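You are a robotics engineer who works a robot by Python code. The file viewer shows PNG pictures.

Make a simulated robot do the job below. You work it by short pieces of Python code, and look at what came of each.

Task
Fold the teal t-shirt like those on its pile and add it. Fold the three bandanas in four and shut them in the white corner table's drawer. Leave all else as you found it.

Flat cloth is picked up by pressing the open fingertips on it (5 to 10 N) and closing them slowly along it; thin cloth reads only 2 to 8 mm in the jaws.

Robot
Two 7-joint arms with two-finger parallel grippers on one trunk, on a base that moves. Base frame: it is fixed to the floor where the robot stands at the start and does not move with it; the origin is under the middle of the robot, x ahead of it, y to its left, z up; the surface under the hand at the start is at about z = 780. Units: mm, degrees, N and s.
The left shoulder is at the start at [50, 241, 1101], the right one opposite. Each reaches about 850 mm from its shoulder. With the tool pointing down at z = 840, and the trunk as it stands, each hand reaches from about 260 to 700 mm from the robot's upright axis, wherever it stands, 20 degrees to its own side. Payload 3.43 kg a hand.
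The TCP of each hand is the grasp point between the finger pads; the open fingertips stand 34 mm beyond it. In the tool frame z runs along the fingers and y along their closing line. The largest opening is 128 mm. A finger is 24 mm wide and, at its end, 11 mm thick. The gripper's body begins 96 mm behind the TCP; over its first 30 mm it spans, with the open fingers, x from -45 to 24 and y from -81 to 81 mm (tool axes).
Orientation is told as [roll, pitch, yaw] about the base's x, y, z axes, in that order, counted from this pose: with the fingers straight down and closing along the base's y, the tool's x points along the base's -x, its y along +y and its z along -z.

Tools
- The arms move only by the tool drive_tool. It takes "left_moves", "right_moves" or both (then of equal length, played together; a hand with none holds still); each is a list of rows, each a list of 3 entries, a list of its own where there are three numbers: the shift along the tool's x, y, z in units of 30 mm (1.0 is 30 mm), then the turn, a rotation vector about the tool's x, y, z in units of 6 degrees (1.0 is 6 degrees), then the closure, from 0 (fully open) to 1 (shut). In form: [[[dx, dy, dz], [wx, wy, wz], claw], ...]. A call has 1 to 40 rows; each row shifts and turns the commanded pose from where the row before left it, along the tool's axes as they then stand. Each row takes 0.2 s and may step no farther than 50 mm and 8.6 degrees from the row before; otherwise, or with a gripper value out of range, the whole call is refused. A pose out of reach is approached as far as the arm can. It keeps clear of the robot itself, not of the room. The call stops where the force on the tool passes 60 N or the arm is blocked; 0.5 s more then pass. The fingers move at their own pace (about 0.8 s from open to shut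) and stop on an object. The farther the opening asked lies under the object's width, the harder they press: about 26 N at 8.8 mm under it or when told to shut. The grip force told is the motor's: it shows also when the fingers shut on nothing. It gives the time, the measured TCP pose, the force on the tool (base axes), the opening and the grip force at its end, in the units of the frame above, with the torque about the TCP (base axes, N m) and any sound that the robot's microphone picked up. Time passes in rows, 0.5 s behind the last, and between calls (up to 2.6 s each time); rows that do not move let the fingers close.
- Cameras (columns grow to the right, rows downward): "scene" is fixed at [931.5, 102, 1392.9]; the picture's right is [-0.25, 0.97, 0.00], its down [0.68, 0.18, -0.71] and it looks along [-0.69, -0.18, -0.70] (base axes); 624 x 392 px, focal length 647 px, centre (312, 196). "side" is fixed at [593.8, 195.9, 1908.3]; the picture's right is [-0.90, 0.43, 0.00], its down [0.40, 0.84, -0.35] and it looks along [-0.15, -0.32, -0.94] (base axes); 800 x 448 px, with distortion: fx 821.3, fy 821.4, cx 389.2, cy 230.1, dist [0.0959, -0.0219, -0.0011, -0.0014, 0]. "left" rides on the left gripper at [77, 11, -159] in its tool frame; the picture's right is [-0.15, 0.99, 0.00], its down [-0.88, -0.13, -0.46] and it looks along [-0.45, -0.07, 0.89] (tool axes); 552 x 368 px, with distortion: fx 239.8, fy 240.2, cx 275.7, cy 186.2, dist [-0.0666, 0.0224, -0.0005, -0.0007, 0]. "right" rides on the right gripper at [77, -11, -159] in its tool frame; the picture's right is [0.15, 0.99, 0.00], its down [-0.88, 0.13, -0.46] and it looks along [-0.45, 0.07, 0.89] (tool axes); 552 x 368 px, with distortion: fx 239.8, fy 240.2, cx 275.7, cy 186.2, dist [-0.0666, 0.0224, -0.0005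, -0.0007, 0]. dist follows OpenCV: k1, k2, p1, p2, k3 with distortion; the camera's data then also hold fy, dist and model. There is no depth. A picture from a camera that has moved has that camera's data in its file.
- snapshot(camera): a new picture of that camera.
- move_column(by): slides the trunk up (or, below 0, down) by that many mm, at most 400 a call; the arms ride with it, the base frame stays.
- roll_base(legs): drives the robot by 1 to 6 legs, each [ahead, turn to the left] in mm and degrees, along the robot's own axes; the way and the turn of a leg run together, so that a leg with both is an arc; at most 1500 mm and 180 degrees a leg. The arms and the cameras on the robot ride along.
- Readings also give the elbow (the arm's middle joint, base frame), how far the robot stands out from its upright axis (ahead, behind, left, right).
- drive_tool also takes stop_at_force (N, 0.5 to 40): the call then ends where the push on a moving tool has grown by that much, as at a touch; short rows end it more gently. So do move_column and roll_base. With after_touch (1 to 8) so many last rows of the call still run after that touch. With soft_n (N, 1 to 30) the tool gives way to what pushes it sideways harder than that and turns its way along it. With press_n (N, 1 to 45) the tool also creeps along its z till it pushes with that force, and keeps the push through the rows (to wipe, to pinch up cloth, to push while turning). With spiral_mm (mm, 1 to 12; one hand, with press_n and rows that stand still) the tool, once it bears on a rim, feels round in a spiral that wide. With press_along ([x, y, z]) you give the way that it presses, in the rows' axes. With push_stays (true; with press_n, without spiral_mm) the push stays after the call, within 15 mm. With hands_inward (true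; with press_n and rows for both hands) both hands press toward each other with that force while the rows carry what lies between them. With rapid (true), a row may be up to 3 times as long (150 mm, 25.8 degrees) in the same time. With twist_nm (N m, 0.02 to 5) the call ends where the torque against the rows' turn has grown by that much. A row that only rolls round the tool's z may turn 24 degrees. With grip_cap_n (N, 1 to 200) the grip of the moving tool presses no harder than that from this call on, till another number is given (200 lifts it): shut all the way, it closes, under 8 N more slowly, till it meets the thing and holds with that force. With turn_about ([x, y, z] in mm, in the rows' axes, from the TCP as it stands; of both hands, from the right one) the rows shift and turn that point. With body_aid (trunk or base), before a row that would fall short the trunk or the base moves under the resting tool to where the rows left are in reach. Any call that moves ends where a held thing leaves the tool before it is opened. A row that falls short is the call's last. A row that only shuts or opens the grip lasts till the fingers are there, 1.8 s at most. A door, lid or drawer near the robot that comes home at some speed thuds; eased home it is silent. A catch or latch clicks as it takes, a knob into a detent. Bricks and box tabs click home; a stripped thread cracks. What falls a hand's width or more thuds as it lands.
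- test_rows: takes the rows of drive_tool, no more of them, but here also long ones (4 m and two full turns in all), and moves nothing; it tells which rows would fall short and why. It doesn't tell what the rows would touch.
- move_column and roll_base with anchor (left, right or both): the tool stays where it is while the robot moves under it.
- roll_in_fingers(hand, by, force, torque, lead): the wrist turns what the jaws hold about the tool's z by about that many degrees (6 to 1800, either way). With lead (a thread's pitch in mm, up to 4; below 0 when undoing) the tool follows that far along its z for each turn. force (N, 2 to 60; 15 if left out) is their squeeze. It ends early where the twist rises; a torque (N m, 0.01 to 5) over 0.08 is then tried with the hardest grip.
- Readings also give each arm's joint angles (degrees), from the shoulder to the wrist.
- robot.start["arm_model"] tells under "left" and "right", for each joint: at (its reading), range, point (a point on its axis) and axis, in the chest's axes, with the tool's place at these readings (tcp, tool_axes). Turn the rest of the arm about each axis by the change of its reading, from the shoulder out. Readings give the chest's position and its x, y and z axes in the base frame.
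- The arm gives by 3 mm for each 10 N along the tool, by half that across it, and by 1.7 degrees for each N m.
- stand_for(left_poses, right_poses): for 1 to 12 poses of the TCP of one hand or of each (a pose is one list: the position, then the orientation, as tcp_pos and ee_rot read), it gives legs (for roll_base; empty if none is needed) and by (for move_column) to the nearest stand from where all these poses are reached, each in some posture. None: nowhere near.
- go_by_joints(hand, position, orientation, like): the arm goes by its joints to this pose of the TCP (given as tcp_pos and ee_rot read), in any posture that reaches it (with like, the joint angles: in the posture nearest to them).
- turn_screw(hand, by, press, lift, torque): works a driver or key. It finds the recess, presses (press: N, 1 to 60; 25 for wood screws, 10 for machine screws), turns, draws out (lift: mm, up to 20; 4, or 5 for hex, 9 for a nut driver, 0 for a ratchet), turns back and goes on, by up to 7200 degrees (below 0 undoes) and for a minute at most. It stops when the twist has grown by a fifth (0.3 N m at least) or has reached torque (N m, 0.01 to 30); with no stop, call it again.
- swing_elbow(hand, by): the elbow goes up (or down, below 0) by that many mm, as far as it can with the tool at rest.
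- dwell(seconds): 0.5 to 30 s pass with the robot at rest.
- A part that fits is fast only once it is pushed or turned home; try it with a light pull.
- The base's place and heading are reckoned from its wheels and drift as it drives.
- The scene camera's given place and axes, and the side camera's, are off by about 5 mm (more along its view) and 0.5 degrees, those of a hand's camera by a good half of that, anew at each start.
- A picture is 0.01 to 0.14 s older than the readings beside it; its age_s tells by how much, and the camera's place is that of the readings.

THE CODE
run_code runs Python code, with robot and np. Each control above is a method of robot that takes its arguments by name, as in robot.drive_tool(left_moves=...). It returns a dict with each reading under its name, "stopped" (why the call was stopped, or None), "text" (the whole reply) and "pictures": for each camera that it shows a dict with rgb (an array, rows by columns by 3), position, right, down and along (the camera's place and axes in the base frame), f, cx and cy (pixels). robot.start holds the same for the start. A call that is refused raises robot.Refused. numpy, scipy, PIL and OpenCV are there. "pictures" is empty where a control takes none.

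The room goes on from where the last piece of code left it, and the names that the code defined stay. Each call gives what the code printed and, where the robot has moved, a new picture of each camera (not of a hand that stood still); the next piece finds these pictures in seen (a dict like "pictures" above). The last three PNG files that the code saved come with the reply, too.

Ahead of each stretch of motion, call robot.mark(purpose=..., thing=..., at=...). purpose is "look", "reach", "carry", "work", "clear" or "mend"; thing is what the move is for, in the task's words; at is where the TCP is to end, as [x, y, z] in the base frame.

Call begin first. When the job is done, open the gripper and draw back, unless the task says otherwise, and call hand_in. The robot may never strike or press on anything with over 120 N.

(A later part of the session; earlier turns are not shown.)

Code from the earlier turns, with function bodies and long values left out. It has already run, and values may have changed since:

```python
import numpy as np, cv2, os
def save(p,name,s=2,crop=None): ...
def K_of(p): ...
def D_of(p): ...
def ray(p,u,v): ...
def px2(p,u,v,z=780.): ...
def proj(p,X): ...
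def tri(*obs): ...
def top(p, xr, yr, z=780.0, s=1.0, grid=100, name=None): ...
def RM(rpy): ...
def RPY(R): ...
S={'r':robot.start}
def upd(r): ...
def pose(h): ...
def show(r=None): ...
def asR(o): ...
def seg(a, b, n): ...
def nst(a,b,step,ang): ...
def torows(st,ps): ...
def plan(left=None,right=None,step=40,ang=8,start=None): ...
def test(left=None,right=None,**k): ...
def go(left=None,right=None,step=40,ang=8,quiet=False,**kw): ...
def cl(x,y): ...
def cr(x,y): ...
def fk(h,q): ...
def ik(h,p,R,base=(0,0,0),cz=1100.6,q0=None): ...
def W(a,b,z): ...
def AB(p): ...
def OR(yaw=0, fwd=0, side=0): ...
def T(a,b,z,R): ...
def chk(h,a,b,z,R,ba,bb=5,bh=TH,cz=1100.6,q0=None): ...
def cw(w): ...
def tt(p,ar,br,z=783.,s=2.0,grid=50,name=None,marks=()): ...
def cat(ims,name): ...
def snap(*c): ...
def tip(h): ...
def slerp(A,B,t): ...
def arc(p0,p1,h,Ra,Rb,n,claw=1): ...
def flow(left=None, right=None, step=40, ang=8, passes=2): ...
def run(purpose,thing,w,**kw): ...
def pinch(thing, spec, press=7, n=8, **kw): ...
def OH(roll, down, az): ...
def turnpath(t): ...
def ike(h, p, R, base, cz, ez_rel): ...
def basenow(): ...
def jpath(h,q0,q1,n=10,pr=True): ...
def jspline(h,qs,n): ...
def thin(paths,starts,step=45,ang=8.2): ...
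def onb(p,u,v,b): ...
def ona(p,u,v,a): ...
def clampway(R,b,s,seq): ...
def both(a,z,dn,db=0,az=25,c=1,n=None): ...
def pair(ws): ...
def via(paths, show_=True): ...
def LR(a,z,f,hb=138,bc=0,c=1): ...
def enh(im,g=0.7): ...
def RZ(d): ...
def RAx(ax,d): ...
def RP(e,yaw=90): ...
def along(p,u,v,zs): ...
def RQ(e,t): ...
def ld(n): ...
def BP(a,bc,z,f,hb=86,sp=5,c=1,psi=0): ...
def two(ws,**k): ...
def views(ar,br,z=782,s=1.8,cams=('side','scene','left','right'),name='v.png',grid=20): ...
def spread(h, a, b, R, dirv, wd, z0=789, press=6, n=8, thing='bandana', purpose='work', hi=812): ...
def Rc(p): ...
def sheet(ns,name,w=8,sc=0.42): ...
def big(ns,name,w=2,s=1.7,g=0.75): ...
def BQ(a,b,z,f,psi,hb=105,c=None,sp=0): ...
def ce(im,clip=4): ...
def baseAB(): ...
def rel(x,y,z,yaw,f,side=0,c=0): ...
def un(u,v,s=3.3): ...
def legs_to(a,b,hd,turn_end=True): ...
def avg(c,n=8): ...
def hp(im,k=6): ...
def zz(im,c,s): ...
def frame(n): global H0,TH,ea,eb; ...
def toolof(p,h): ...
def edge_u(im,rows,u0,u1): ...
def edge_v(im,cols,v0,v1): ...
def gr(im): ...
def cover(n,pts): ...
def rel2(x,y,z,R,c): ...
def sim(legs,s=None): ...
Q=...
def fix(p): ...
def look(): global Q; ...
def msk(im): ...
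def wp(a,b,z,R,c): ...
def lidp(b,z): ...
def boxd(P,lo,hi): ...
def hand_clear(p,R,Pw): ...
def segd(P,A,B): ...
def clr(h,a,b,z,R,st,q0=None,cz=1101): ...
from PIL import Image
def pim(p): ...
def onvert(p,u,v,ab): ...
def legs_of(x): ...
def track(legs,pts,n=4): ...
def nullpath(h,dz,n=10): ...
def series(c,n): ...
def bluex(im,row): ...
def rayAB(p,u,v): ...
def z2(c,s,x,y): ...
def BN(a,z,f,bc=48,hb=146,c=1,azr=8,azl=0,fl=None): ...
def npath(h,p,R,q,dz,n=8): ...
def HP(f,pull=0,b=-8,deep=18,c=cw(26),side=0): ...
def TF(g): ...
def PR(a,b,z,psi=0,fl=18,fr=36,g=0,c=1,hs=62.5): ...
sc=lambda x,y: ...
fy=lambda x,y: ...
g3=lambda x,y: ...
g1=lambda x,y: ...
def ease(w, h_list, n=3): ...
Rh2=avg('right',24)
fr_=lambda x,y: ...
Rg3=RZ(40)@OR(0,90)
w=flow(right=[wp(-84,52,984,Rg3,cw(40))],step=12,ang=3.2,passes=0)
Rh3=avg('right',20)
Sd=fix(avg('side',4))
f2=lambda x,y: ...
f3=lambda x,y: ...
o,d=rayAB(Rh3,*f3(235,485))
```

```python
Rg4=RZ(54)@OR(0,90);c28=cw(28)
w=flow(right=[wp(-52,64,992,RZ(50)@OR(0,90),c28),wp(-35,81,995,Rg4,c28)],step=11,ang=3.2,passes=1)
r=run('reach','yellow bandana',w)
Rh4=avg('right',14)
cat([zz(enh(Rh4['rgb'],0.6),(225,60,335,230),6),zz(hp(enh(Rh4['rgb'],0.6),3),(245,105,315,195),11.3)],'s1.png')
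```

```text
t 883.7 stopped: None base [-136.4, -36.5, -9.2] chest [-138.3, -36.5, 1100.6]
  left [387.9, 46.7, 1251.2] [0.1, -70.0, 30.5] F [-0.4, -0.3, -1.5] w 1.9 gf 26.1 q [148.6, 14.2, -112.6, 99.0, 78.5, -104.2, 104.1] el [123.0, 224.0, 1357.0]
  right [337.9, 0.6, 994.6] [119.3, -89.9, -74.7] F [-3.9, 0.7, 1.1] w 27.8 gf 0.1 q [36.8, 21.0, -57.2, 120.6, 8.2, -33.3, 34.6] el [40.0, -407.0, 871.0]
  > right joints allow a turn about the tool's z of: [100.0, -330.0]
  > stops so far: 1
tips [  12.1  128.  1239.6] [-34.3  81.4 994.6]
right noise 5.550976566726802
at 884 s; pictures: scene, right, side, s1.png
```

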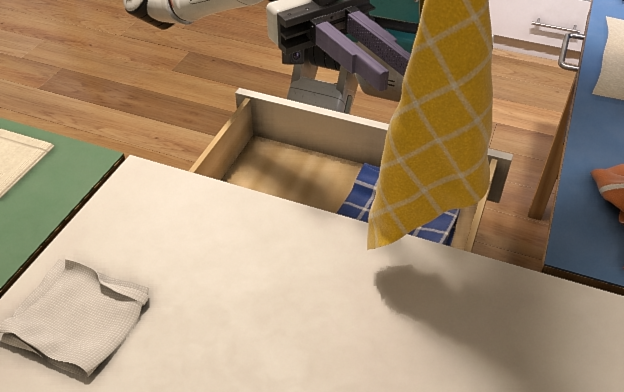

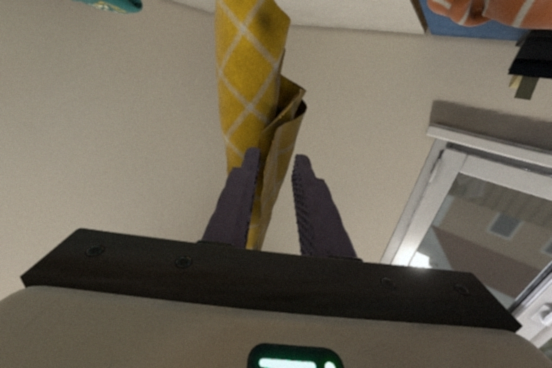

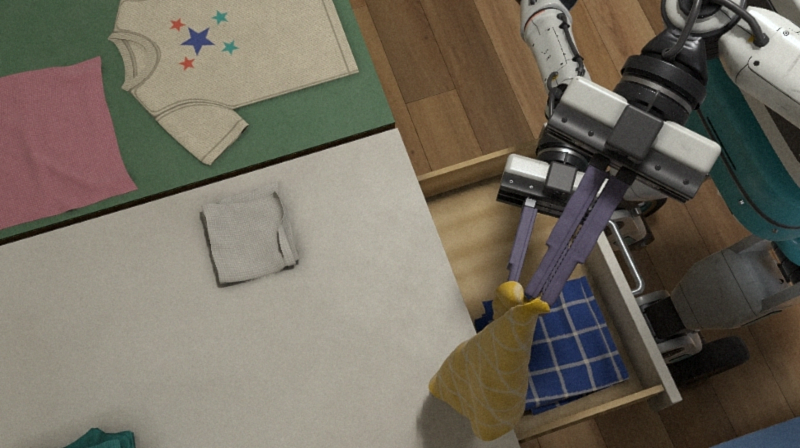

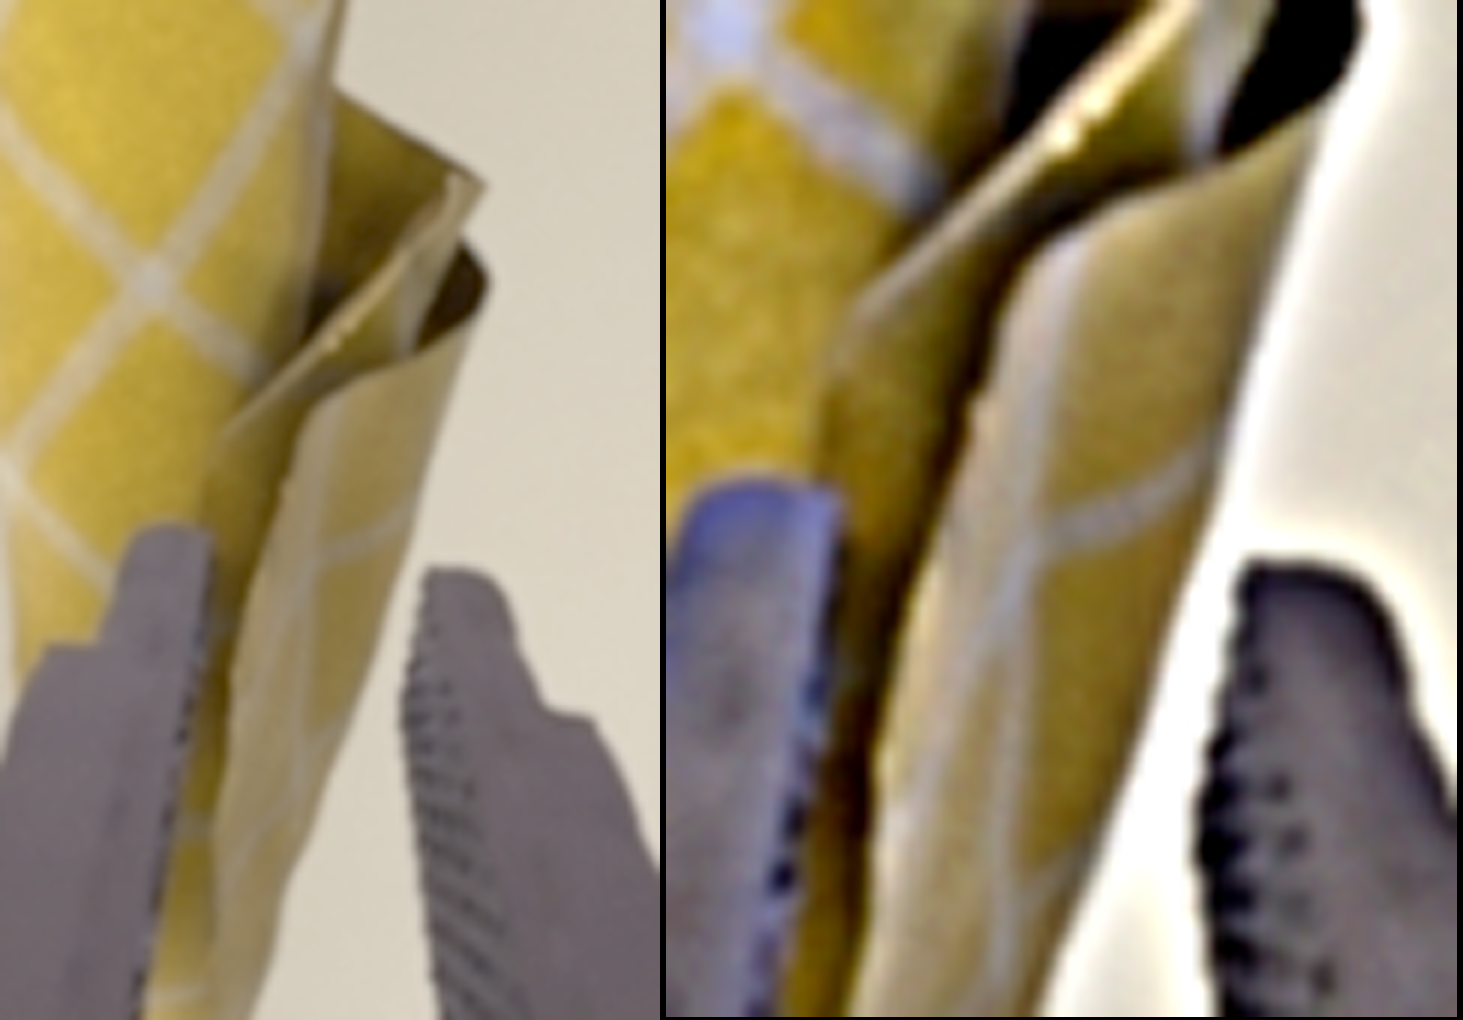

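```python
f4=lambda x,y:z2((225,60),6,x,y)
for k_,(a_,b_) in {'D':((235,485),(252,578)),'stripe end':((335,384),(322,410)),'cross11':((320,535),(312,570))}.items():
    X,e=tri((Rh3,*f3(*a_)),(Rh4,*f4(*b_)));print(k_,AB(X).round(),np.round(e,1))
w=flow(right=[wp(-19.5,105,996,Rg4,c28)],step=8,ang=3.2,passes=0)
r=run('reach','yellow bandana',w)
Rh5=avg('right',14)
cat([zz(enh(Rh5['rgb'],0.6),(225,60,335,230),6),zz(hp(enh(Rh5['rgb'],0.6),3),(245,125,315,215),11.3)],'s2.png')
```

```text
D [-19.  89. 991.] [3.1 3.1]
stripe end [  1. 130. 976.] [1.2 1.2]
cross11 [  -2.  130. 1007.] [0.7 0.7]
t 884.9 stopped: None base [-136.4, -36.5, -9.2] chest [-138.3, -36.5, 1100.6]
  left [387.9, 46.7, 1251.2] [0.1, -70.0, 30.5] F [-0.5, -0.3, -1.4] w 1.9 gf 25.9 q [148.6, 14.2, -112.6, 99.0, 78.5, -104.2, 104.1] el [123.0, 224.0, 1357.0]
  right [356.0, 21.2, 995.3] [168.9, -90.0, -124.4] F [-2.8, 1.0, 2.0] w 27.8 gf 0.1 q [38.8, 16.5, -58.0, 115.4, 7.9, -33.0, 34.0] el [56.0, -385.0, 872.0]
  > right joints allow a turn about the tool's z of: [90.0, -330.0]
  > stops so far: 1
tips [  12.1  128.  1239.6] [-19.7 104.6 995.3]
right noise 5.059009063776923
at 885 s; pictures: scene, right, side, s2.png
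```

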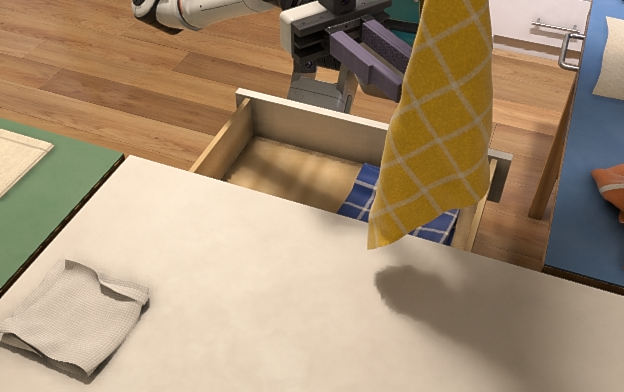

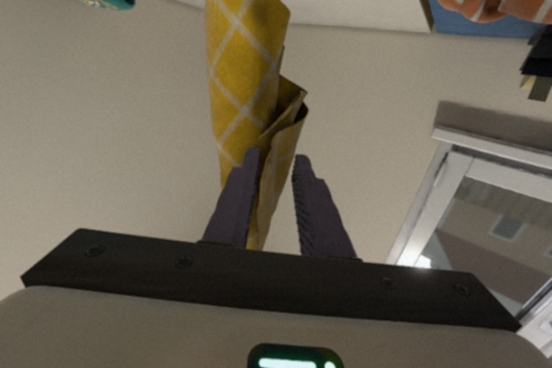

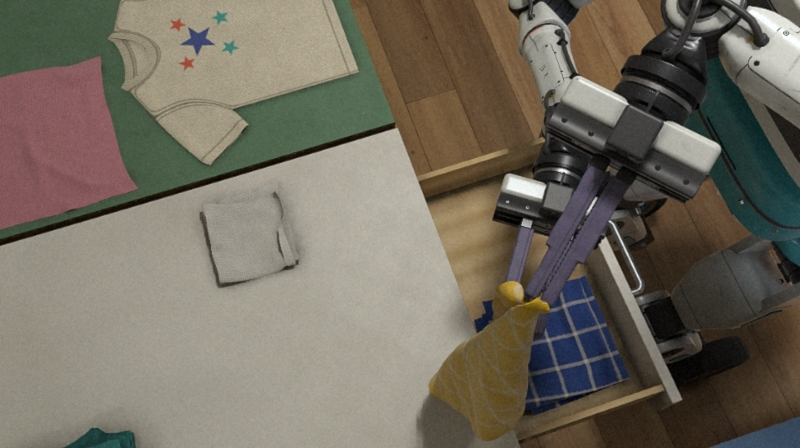

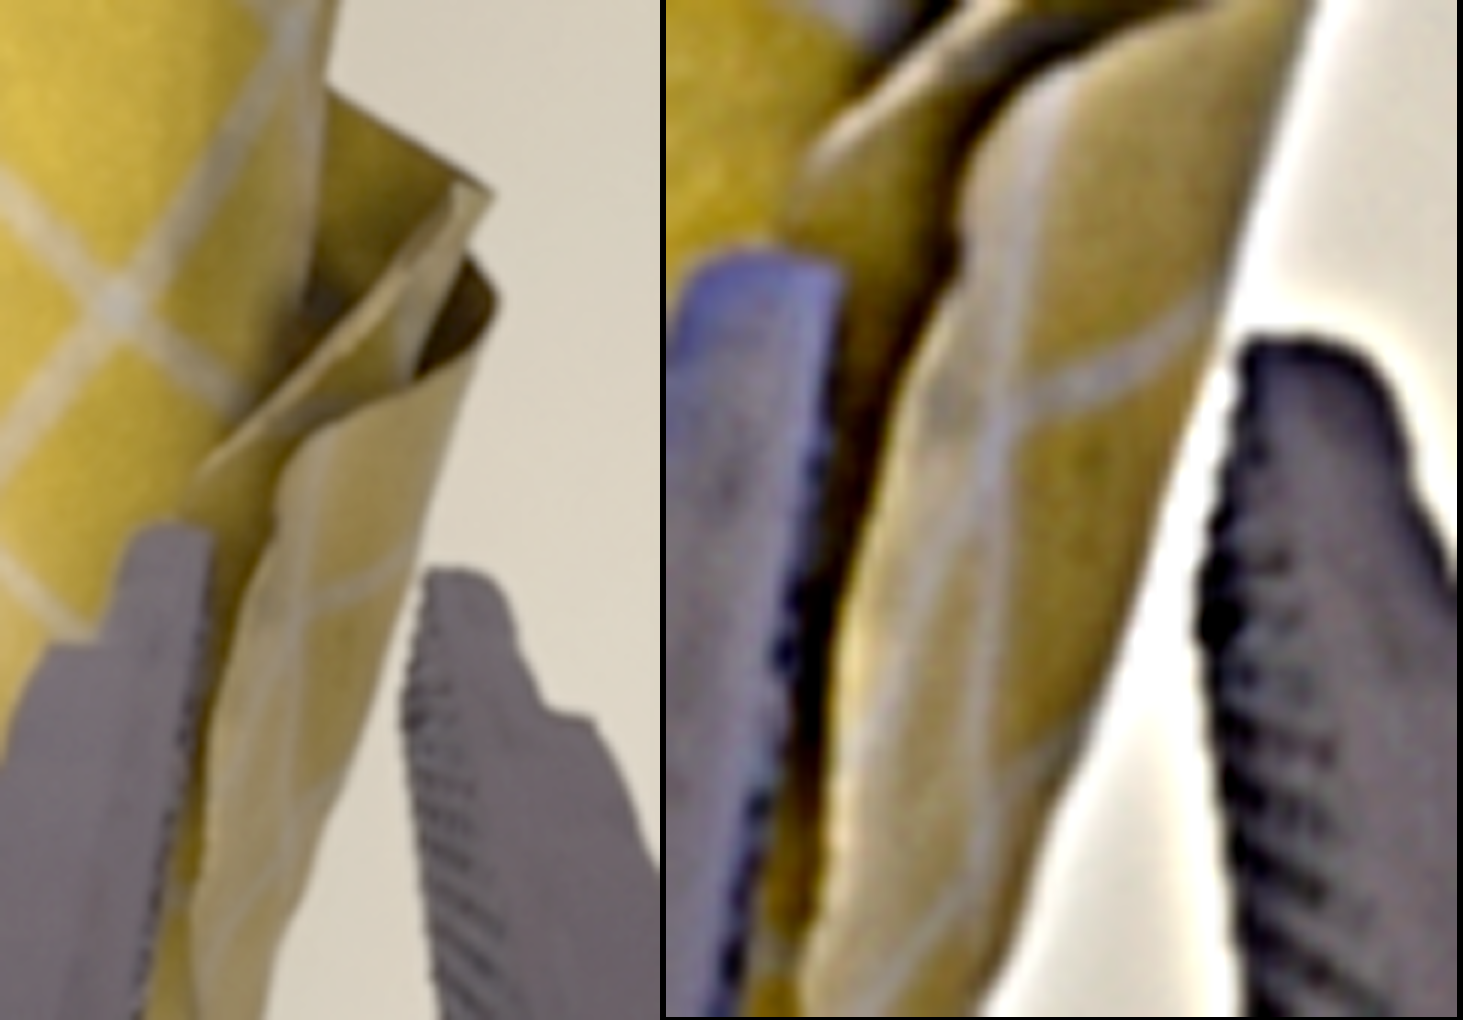

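```python
X,e=tri((Rh3,*f3(235,485)),(Rh5,*f4(215,680)));print('D',AB(X).round(),e)
robot.mark(purpose='work',thing='yellow bandana',at=[float(v) for v in T(-14,106,998,Rg4)])
r=go(right=[(T(-14,106,998,Rg4),Rg4,1,4),(None,None,1,2)],quiet=True);print(r['right_grip_width'],r['right_grasp_force'])
def BY(a,z,f,bc=40,hb=135,c=1,az=6):
    return wp(a,bc+hb,z,RZ(-az)@OR(-90,f),c),wp(a,bc-hb,z,RZ(az)@OR(90,f),c)
end=BY(-35,1095,50)
pl,Rl_=pose('left');pr,Rr_=pose('right')
A_=[(10,130,1234),(-2,142,1200),(-22,163,1145),(-35,175,1095)];B_=[(-48,80,1005),(-62,10,1020),(-52,-60,1055),(-35,-95,1095)];ts=[0.1,0.42,0.78,1]
wsp=flow(left=[wp(*a_,slerp(Rl_,end[0][1],t),1) for a_,t in zip(A_,ts)],right=[wp(*b_,slerp(Rr_,end[1][1],t),1) for b_,t in zip(B_,ts)],step=22,ang=6)
print(len(wsp['left']),[round(np.linalg.norm(l[0]+34*l[1][:,2]-r_[0]-34*r_[1][:,2])) for l,r_ in zip(wsp['left'],wsp['right'])])
if 1.5<r['right_grip_width']<6:
    r=run('work','yellow bandana',wsp)
    look();cat([zz(enh(Q['left']['rgb'],0.8),(0,0,552,368),1.6),zz(enh(Q['right']['rgb'],0.7),(0,0,552,368),1.6)],'s1.png')
```

```text
D [-27.  79. 989.] [np.float64(5.713639544098264), np.float64(5.713639544098209)]
1.9 26.3
23 [242, 241, 240, 238, 235, 233, 232, 231, 230, 230, 229, 227, 227, 228, 230, 233, 237, 241, 244, 248, 254, 261, 270]
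t 891.3 stopped: None base [-136.4, -36.5, -9.2] chest [-138.3, -36.6, 1100.1]
  left [351.9, 123.7, 1117.1] [49.9, -0.2, -105.6] F [0.9, -0.9, 0.3] w 1.9 gf 26.3 q [148.3, 65.5, -114.5, 132.0, 83.5, -70.7, -27.7] el [76.0, 451.0, 1219.0]
  right [306.4, -148.1, 1117.8] [-49.8, -0.2, 86.8] F [-1.2, 2.5, -1.7] w 1.9 gf 25.7 q [108.7, 23.4, -72.3, 120.4, 67.1, -102.5, -4.6] el [127.0, -431.0, 1200.0]
  > left joints allow a turn about the tool's z of: [140.0, -200.0]
  > right joints allow a turn about the tool's z of: [180.0, -170.0]
  > stops so far: 1
tips [ -34.5  174.7 1095.2] [ -35.5  -95.1 1095.9]
at 891 s; pictures: scene, right, left, side, s1.png
```

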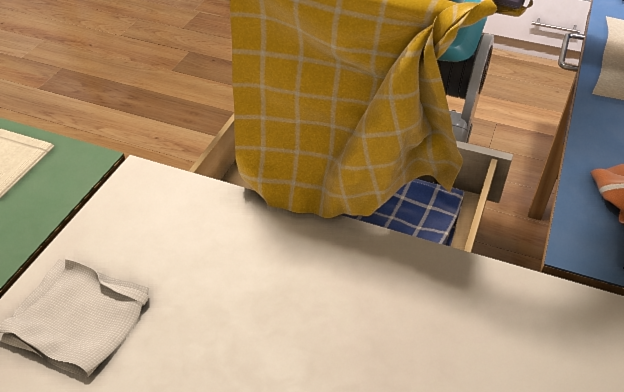

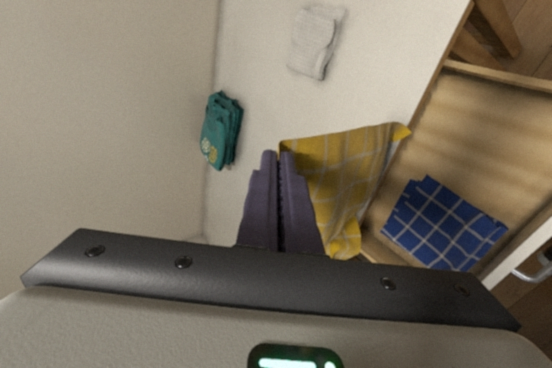

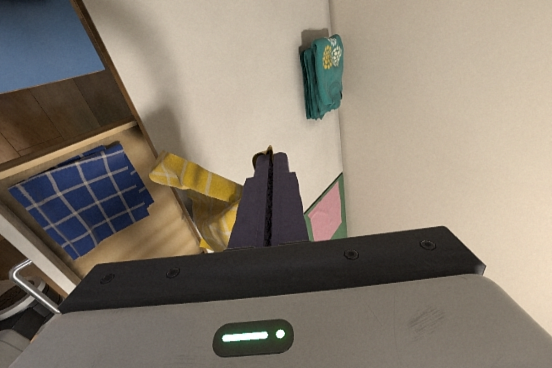

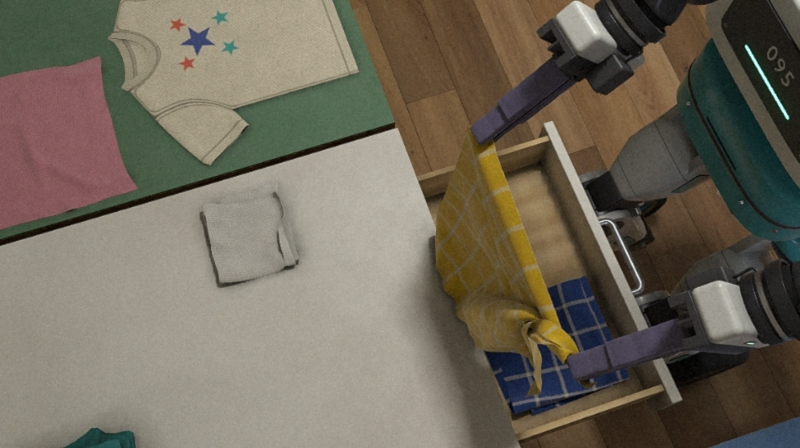

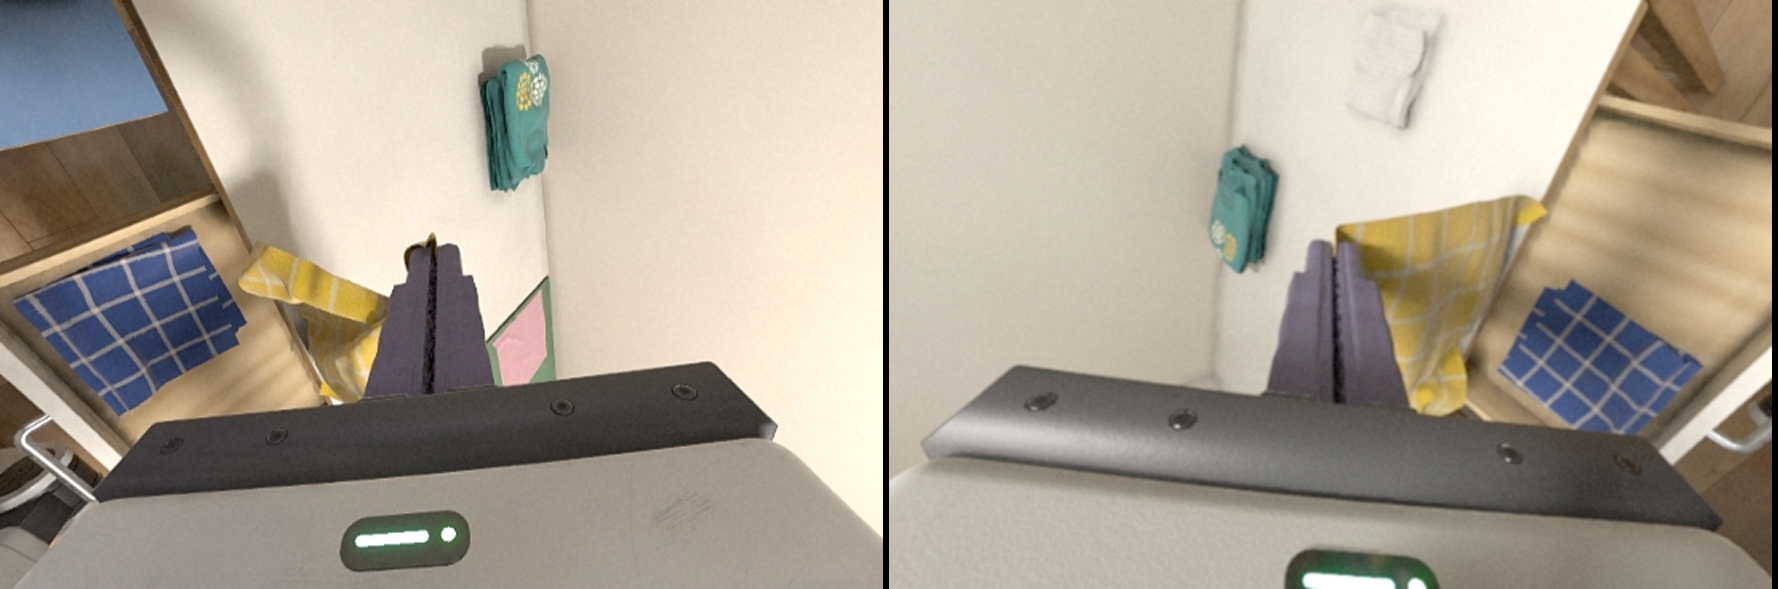

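```python
Sd=fix(avg('side',12));Sc=fix(avg('scene',3));Lh=avg('left',6)
Image.fromarray(zz(hp(enh(Sd['rgb'],0.85),1.6),(490,290,610,410),9)).save('s2.png')
Image.fromarray(zz(hp(Sc['rgb'],1.6),(350,0,540,200),5.5)).save('s3.png')
```

```text
side noise 2.2618082456789
scene noise 0.4732960016636936
left noise 6.100650633073309
at 893 s; pictures: s2.png, s3.png
```

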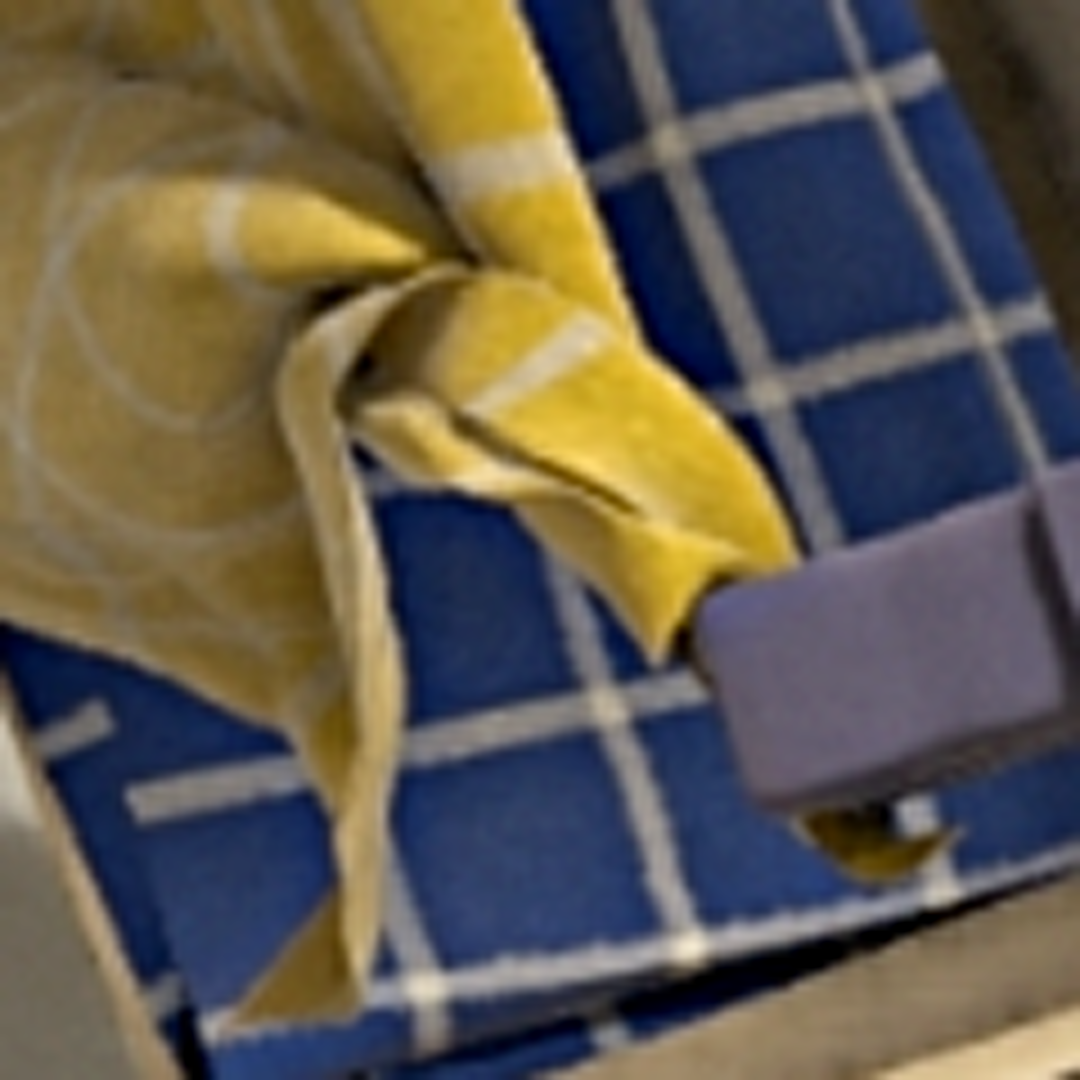

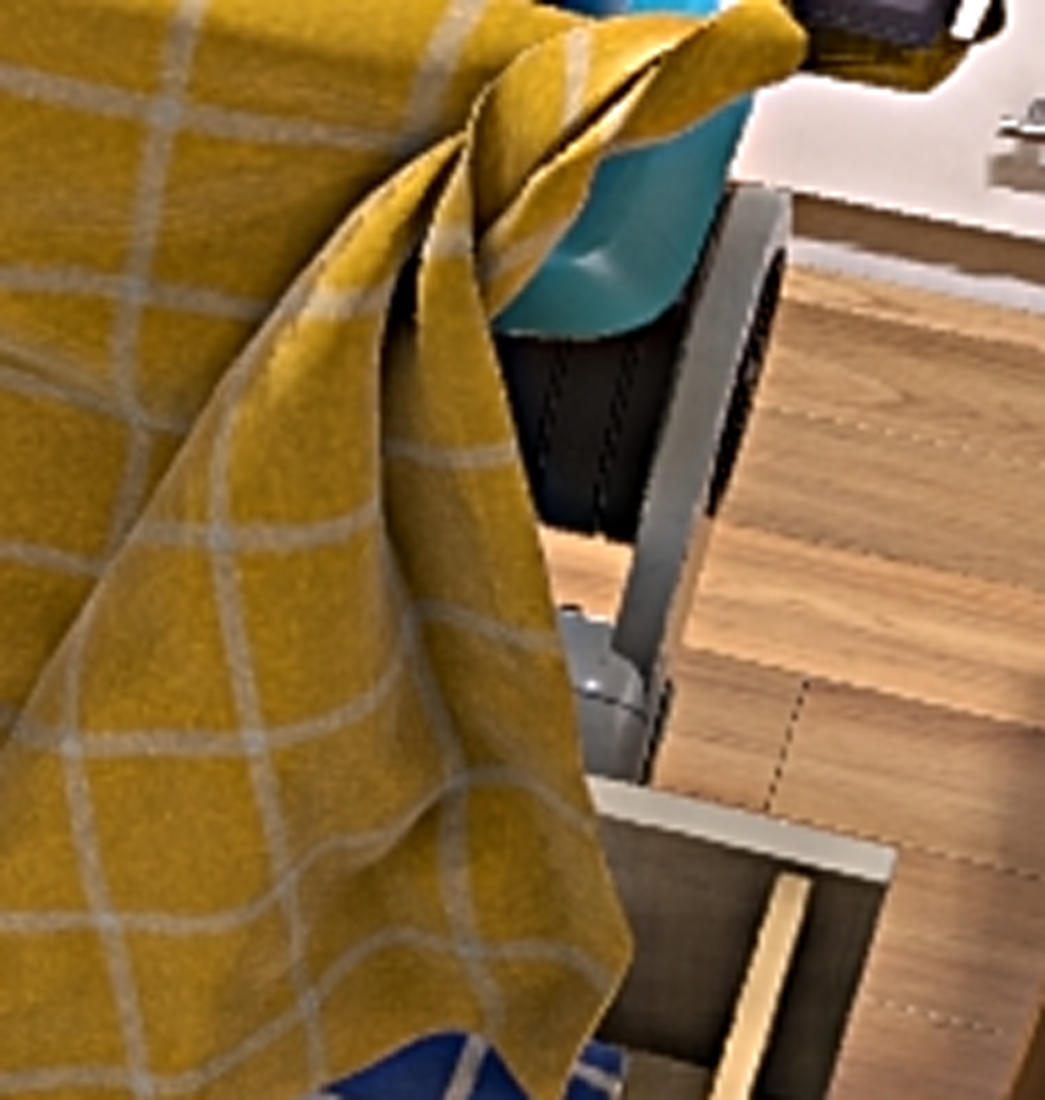

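```python
pl,Rl_=pose('left');pr,Rr_=pose('right')
RD=RZ(-28)@OR(180,80);RA=RZ(-40)@OR(0,88)
D_=[(-15,-92,1160),(5,-100,1225),(15,-118,1245),(20,-128,1245)];A_=[(-25,160,1098),(-15,105,1085),(-5,0,1020),(4,-118,990)];ts=[0.2,0.48,0.78,1]
wt=flow(left=[wp(*a_,slerp(Rl_,RA,t),1) for a_,t in zip(A_,ts)],right=[wp(*b_,slerp(Rr_,RD,t),1) for b_,t in zip(D_,ts)],step=22,ang=6)
print(len(wt['left']),[round(np.linalg.norm(l[0]+34*l[1][:,2]-r_[0]-34*r_[1][:,2])) for l,r_ in zip(wt['left'],wt['right'])])
print(robot.test_rows(**plan(wt['left'],wt['right'],48,8.4))['text'])
bs,cz=basenow()
for h in('left','right'):
    q=np.array(S['r'][h+'_joint angles'])
    for i,x in enumerate(wt[h]):
        q,e,pts=ik(h,x[0],x[1],bs,cz,q)
        if i%5==4 or i==len(wt[h])-1: print(h,i,round(e),q.round(),pts[3].round(),pts[5].round())
```

```text
21 [266, 263, 260, 258, 255, 251, 249, 248, 247, 246, 244, 244, 246, 249, 251, 251, 250, 249, 250, 252, 256]
every row is in reach
left 4 0 [ 144.   72. -114.  131.   86.  -57.  -19.] [123. 530.  87.] [293. 291. 153.]
left 9 0 [ 133.   73. -116.  135.   70.  -38.    9.] [136. 531.  69.] [304. 283.  90.]
left 14 0 [  96.   62. -100.  137.   14.  -36.   64.] [211. 506.  14.] [310. 224. -15.]
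left 19 0 [ 73.  42. -91. 129. -14. -47.  86.] [284. 433. -72.] [315. 134. -87.]
left 20 0 [ 69.  38. -90. 126. -18. -49.  89.] [291. 414. -92.] [ 316.  115. -101.]
right 4 0 [ 121.   13.  -76.  101.   70. -109.  -29.] [ 311. -293.  161.] [296.  -3. 238.]
right 9 0 [ 129.    6.  -82.   90.   68. -112.  -52.] [ 289. -256.  198.] [305.  37. 262.]
right 14 0 [ 133.    4.  -90.   91.   64. -113.  -67.] [ 277. -245.  212.] [305.  54. 236.]
right 19 0 [ 135.    4.  -97.   96.   60. -113.  -76.] [ 272. -242.  218.] [304.  57. 200.]
right 20 0 [ 135.    4.  -98.   97.   59. -112.  -77.] [ 271. -242.  219.] [304.  56. 192.]
at 893 s; pictures: scene, side
```

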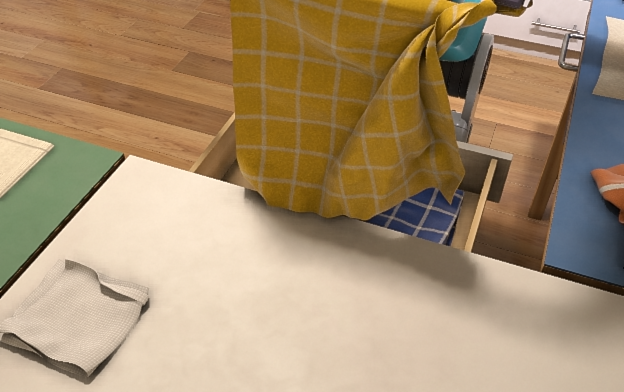

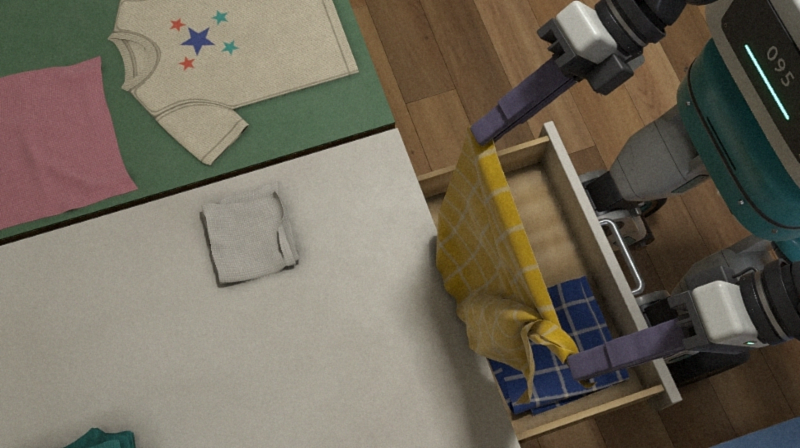

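```python
r=run('mend','yellow bandana',wt,quiet=True)
if r and not r['stopped']:
    c40=cw(40);u=np.array([np.cos(np.radians(-40)),np.sin(np.radians(-40))]);c_=np.array([4,-118.])
    r=run('mend','yellow bandana',dict(left=[wp(*c_,990,RA,c40)+(3,),wp(*(c_-75*u),975,RA,c40)]),step=20)
    upd(robot.dwell(seconds=2.0))
    Lh=avg('left',8);Sd=fix(avg('side',4));Sc=fix(avg('scene',2))
    cat([zz(enh(Lh['rgb'],0.7),(170,0,390,250),4.2),zz(hp(enh(Sd['rgb'],0.8),1.5),(340,40,520,250),5)],'s1.png')
```

```text
tips [   5.5 -116.8  989.1] [  19.5 -126.5 1244.2]
t 899.4 stopped: None base [-136.4, -36.5, -9.2] chest [-138.2, -36.7, 1100.9]
  left [296.6, -96.1, 975.9] [3.6, -87.9, -53.1] F [-1.2, -1.1, 2.4] w 40.0 gf 0.1 q [66.2, 49.1, -95.5, 139.0, -28.0, -51.2, 92.4] el [181.0, 380.0, 1011.0]
  right [355.4, -169.7, 1250.8] [0.0, 80.1, 142.6] F [-1.0, 0.0, -0.8] w 1.9 gf 26.2 q [145.0, 1.1, -107.9, 96.5, 69.4, -103.3, -72.2] el [55.0, -299.0, 1351.0]
  > left joints allow a turn about the tool's z of: [310.0, -190.0]
  > stops so far: 1
tips [-53.5 -70.2 974.7] [  20.  -127.1 1245. ]
left noise 3.682057380520168
side noise 1.9358175063862864
scene noise 0.3493957679225536
at 902 s; pictures: scene, right, left, side, s1.png
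```

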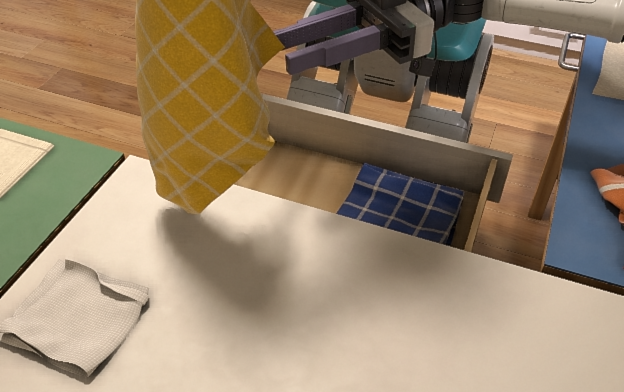

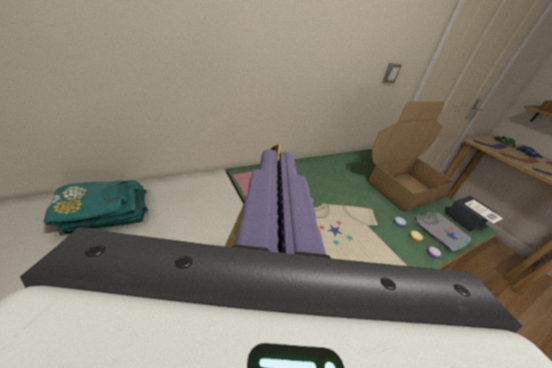

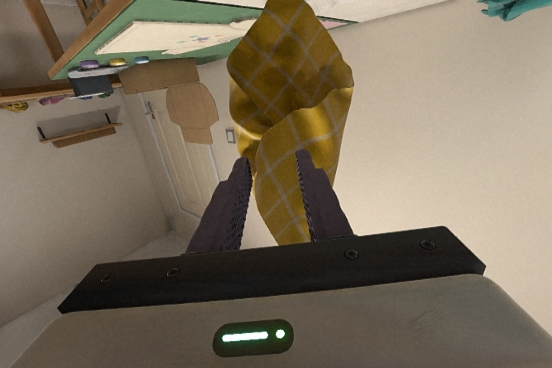

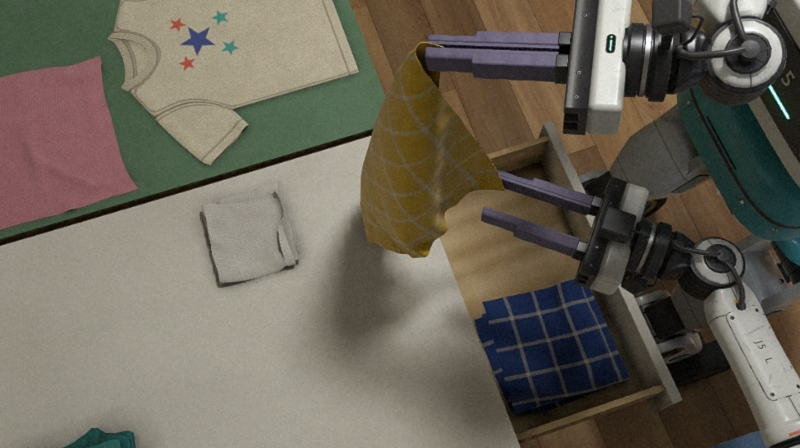

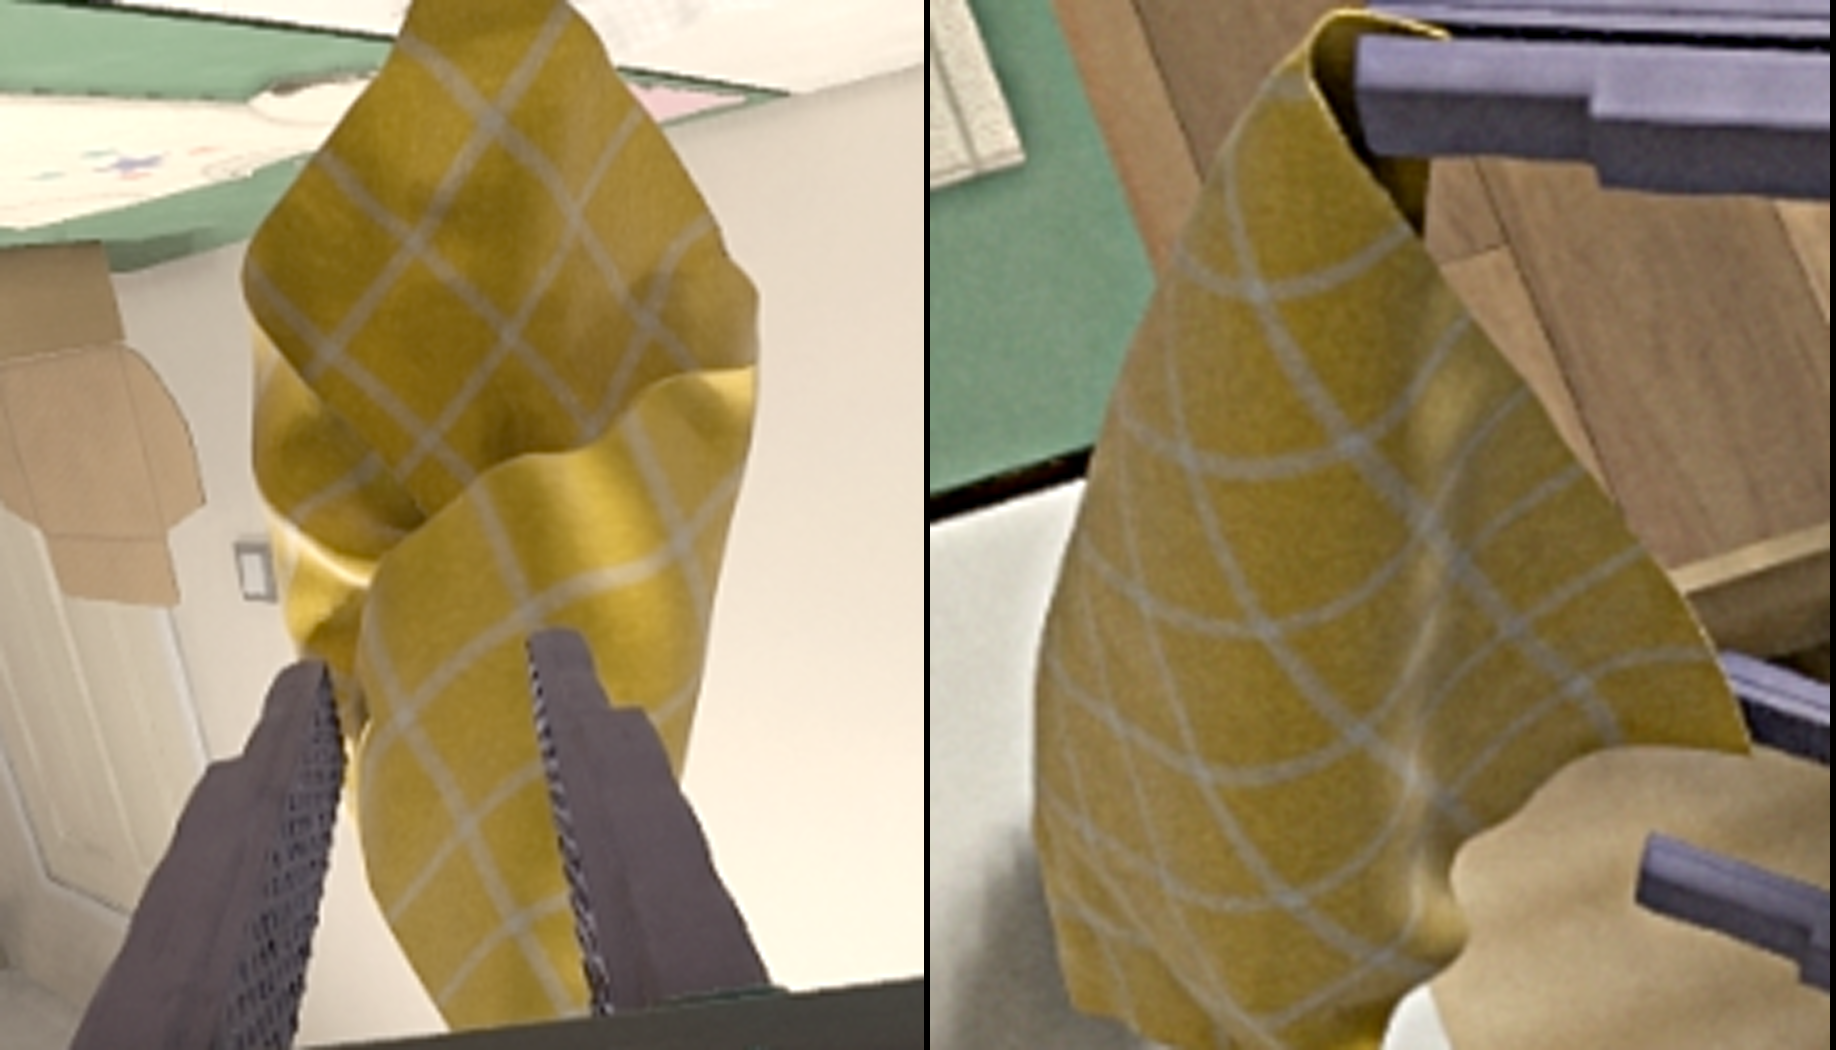

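```python
upd(robot.dwell(seconds=1.0))
Lh=avg('left',8);Sd=fix(avg('side',8));Sc=fix(avg('scene',2))
cat([zz(hp(enh(Lh['rgb'],0.7),1.5),(225,90,335,250),6.2),zz(hp(enh(Sd['rgb'],0.8),1.5),(440,130,530,240),7),zz(hp(Sc['rgb'],1.5),(235,0,315,110),7)],'s2.png')
fs=lambda x,y:z2((340,40),5,x-930,y);fl_=lambda x,y:z2((170,0),4.2,x,y)
for k_,(a_,b_) in {'stripe end':((1620,742),(478,482)),'cross11':((1580,685),(528,610)),'cross21':((1515,630),(470,828)),'edge x1':((1715,655),(362,770))}.items():
    X,e=tri((Sd,*fs(*a_)),(Lh,*fl_(*b_)));print(k_,AB(X).round(),np.round(e,1))
X,e=tri((Sd,*fs(1752,752)),(Sc,285,48));print('corner',AB(X).round(),e,proj(Lh,X))
```

```text
left noise 4.954765070507998
side noise 2.191110305012605
scene noise 0.3634229733560091
stripe end [-38. -83. 944.] [13.5 13.5]
cross11 [-24. -86. 978.] [15.3 15.3]
cross21 [ -16.  -99. 1031.] [4.2 4.2]
edge x1 [-64. -89. 994.] [1.1 1.1]
corner [-70. -61. 978.] [np.float64(7.094801327160024), np.float64(7.094801327160015)] [[270.5 174.3]]
at 906 s; pictures: scene, side, s2.png
```

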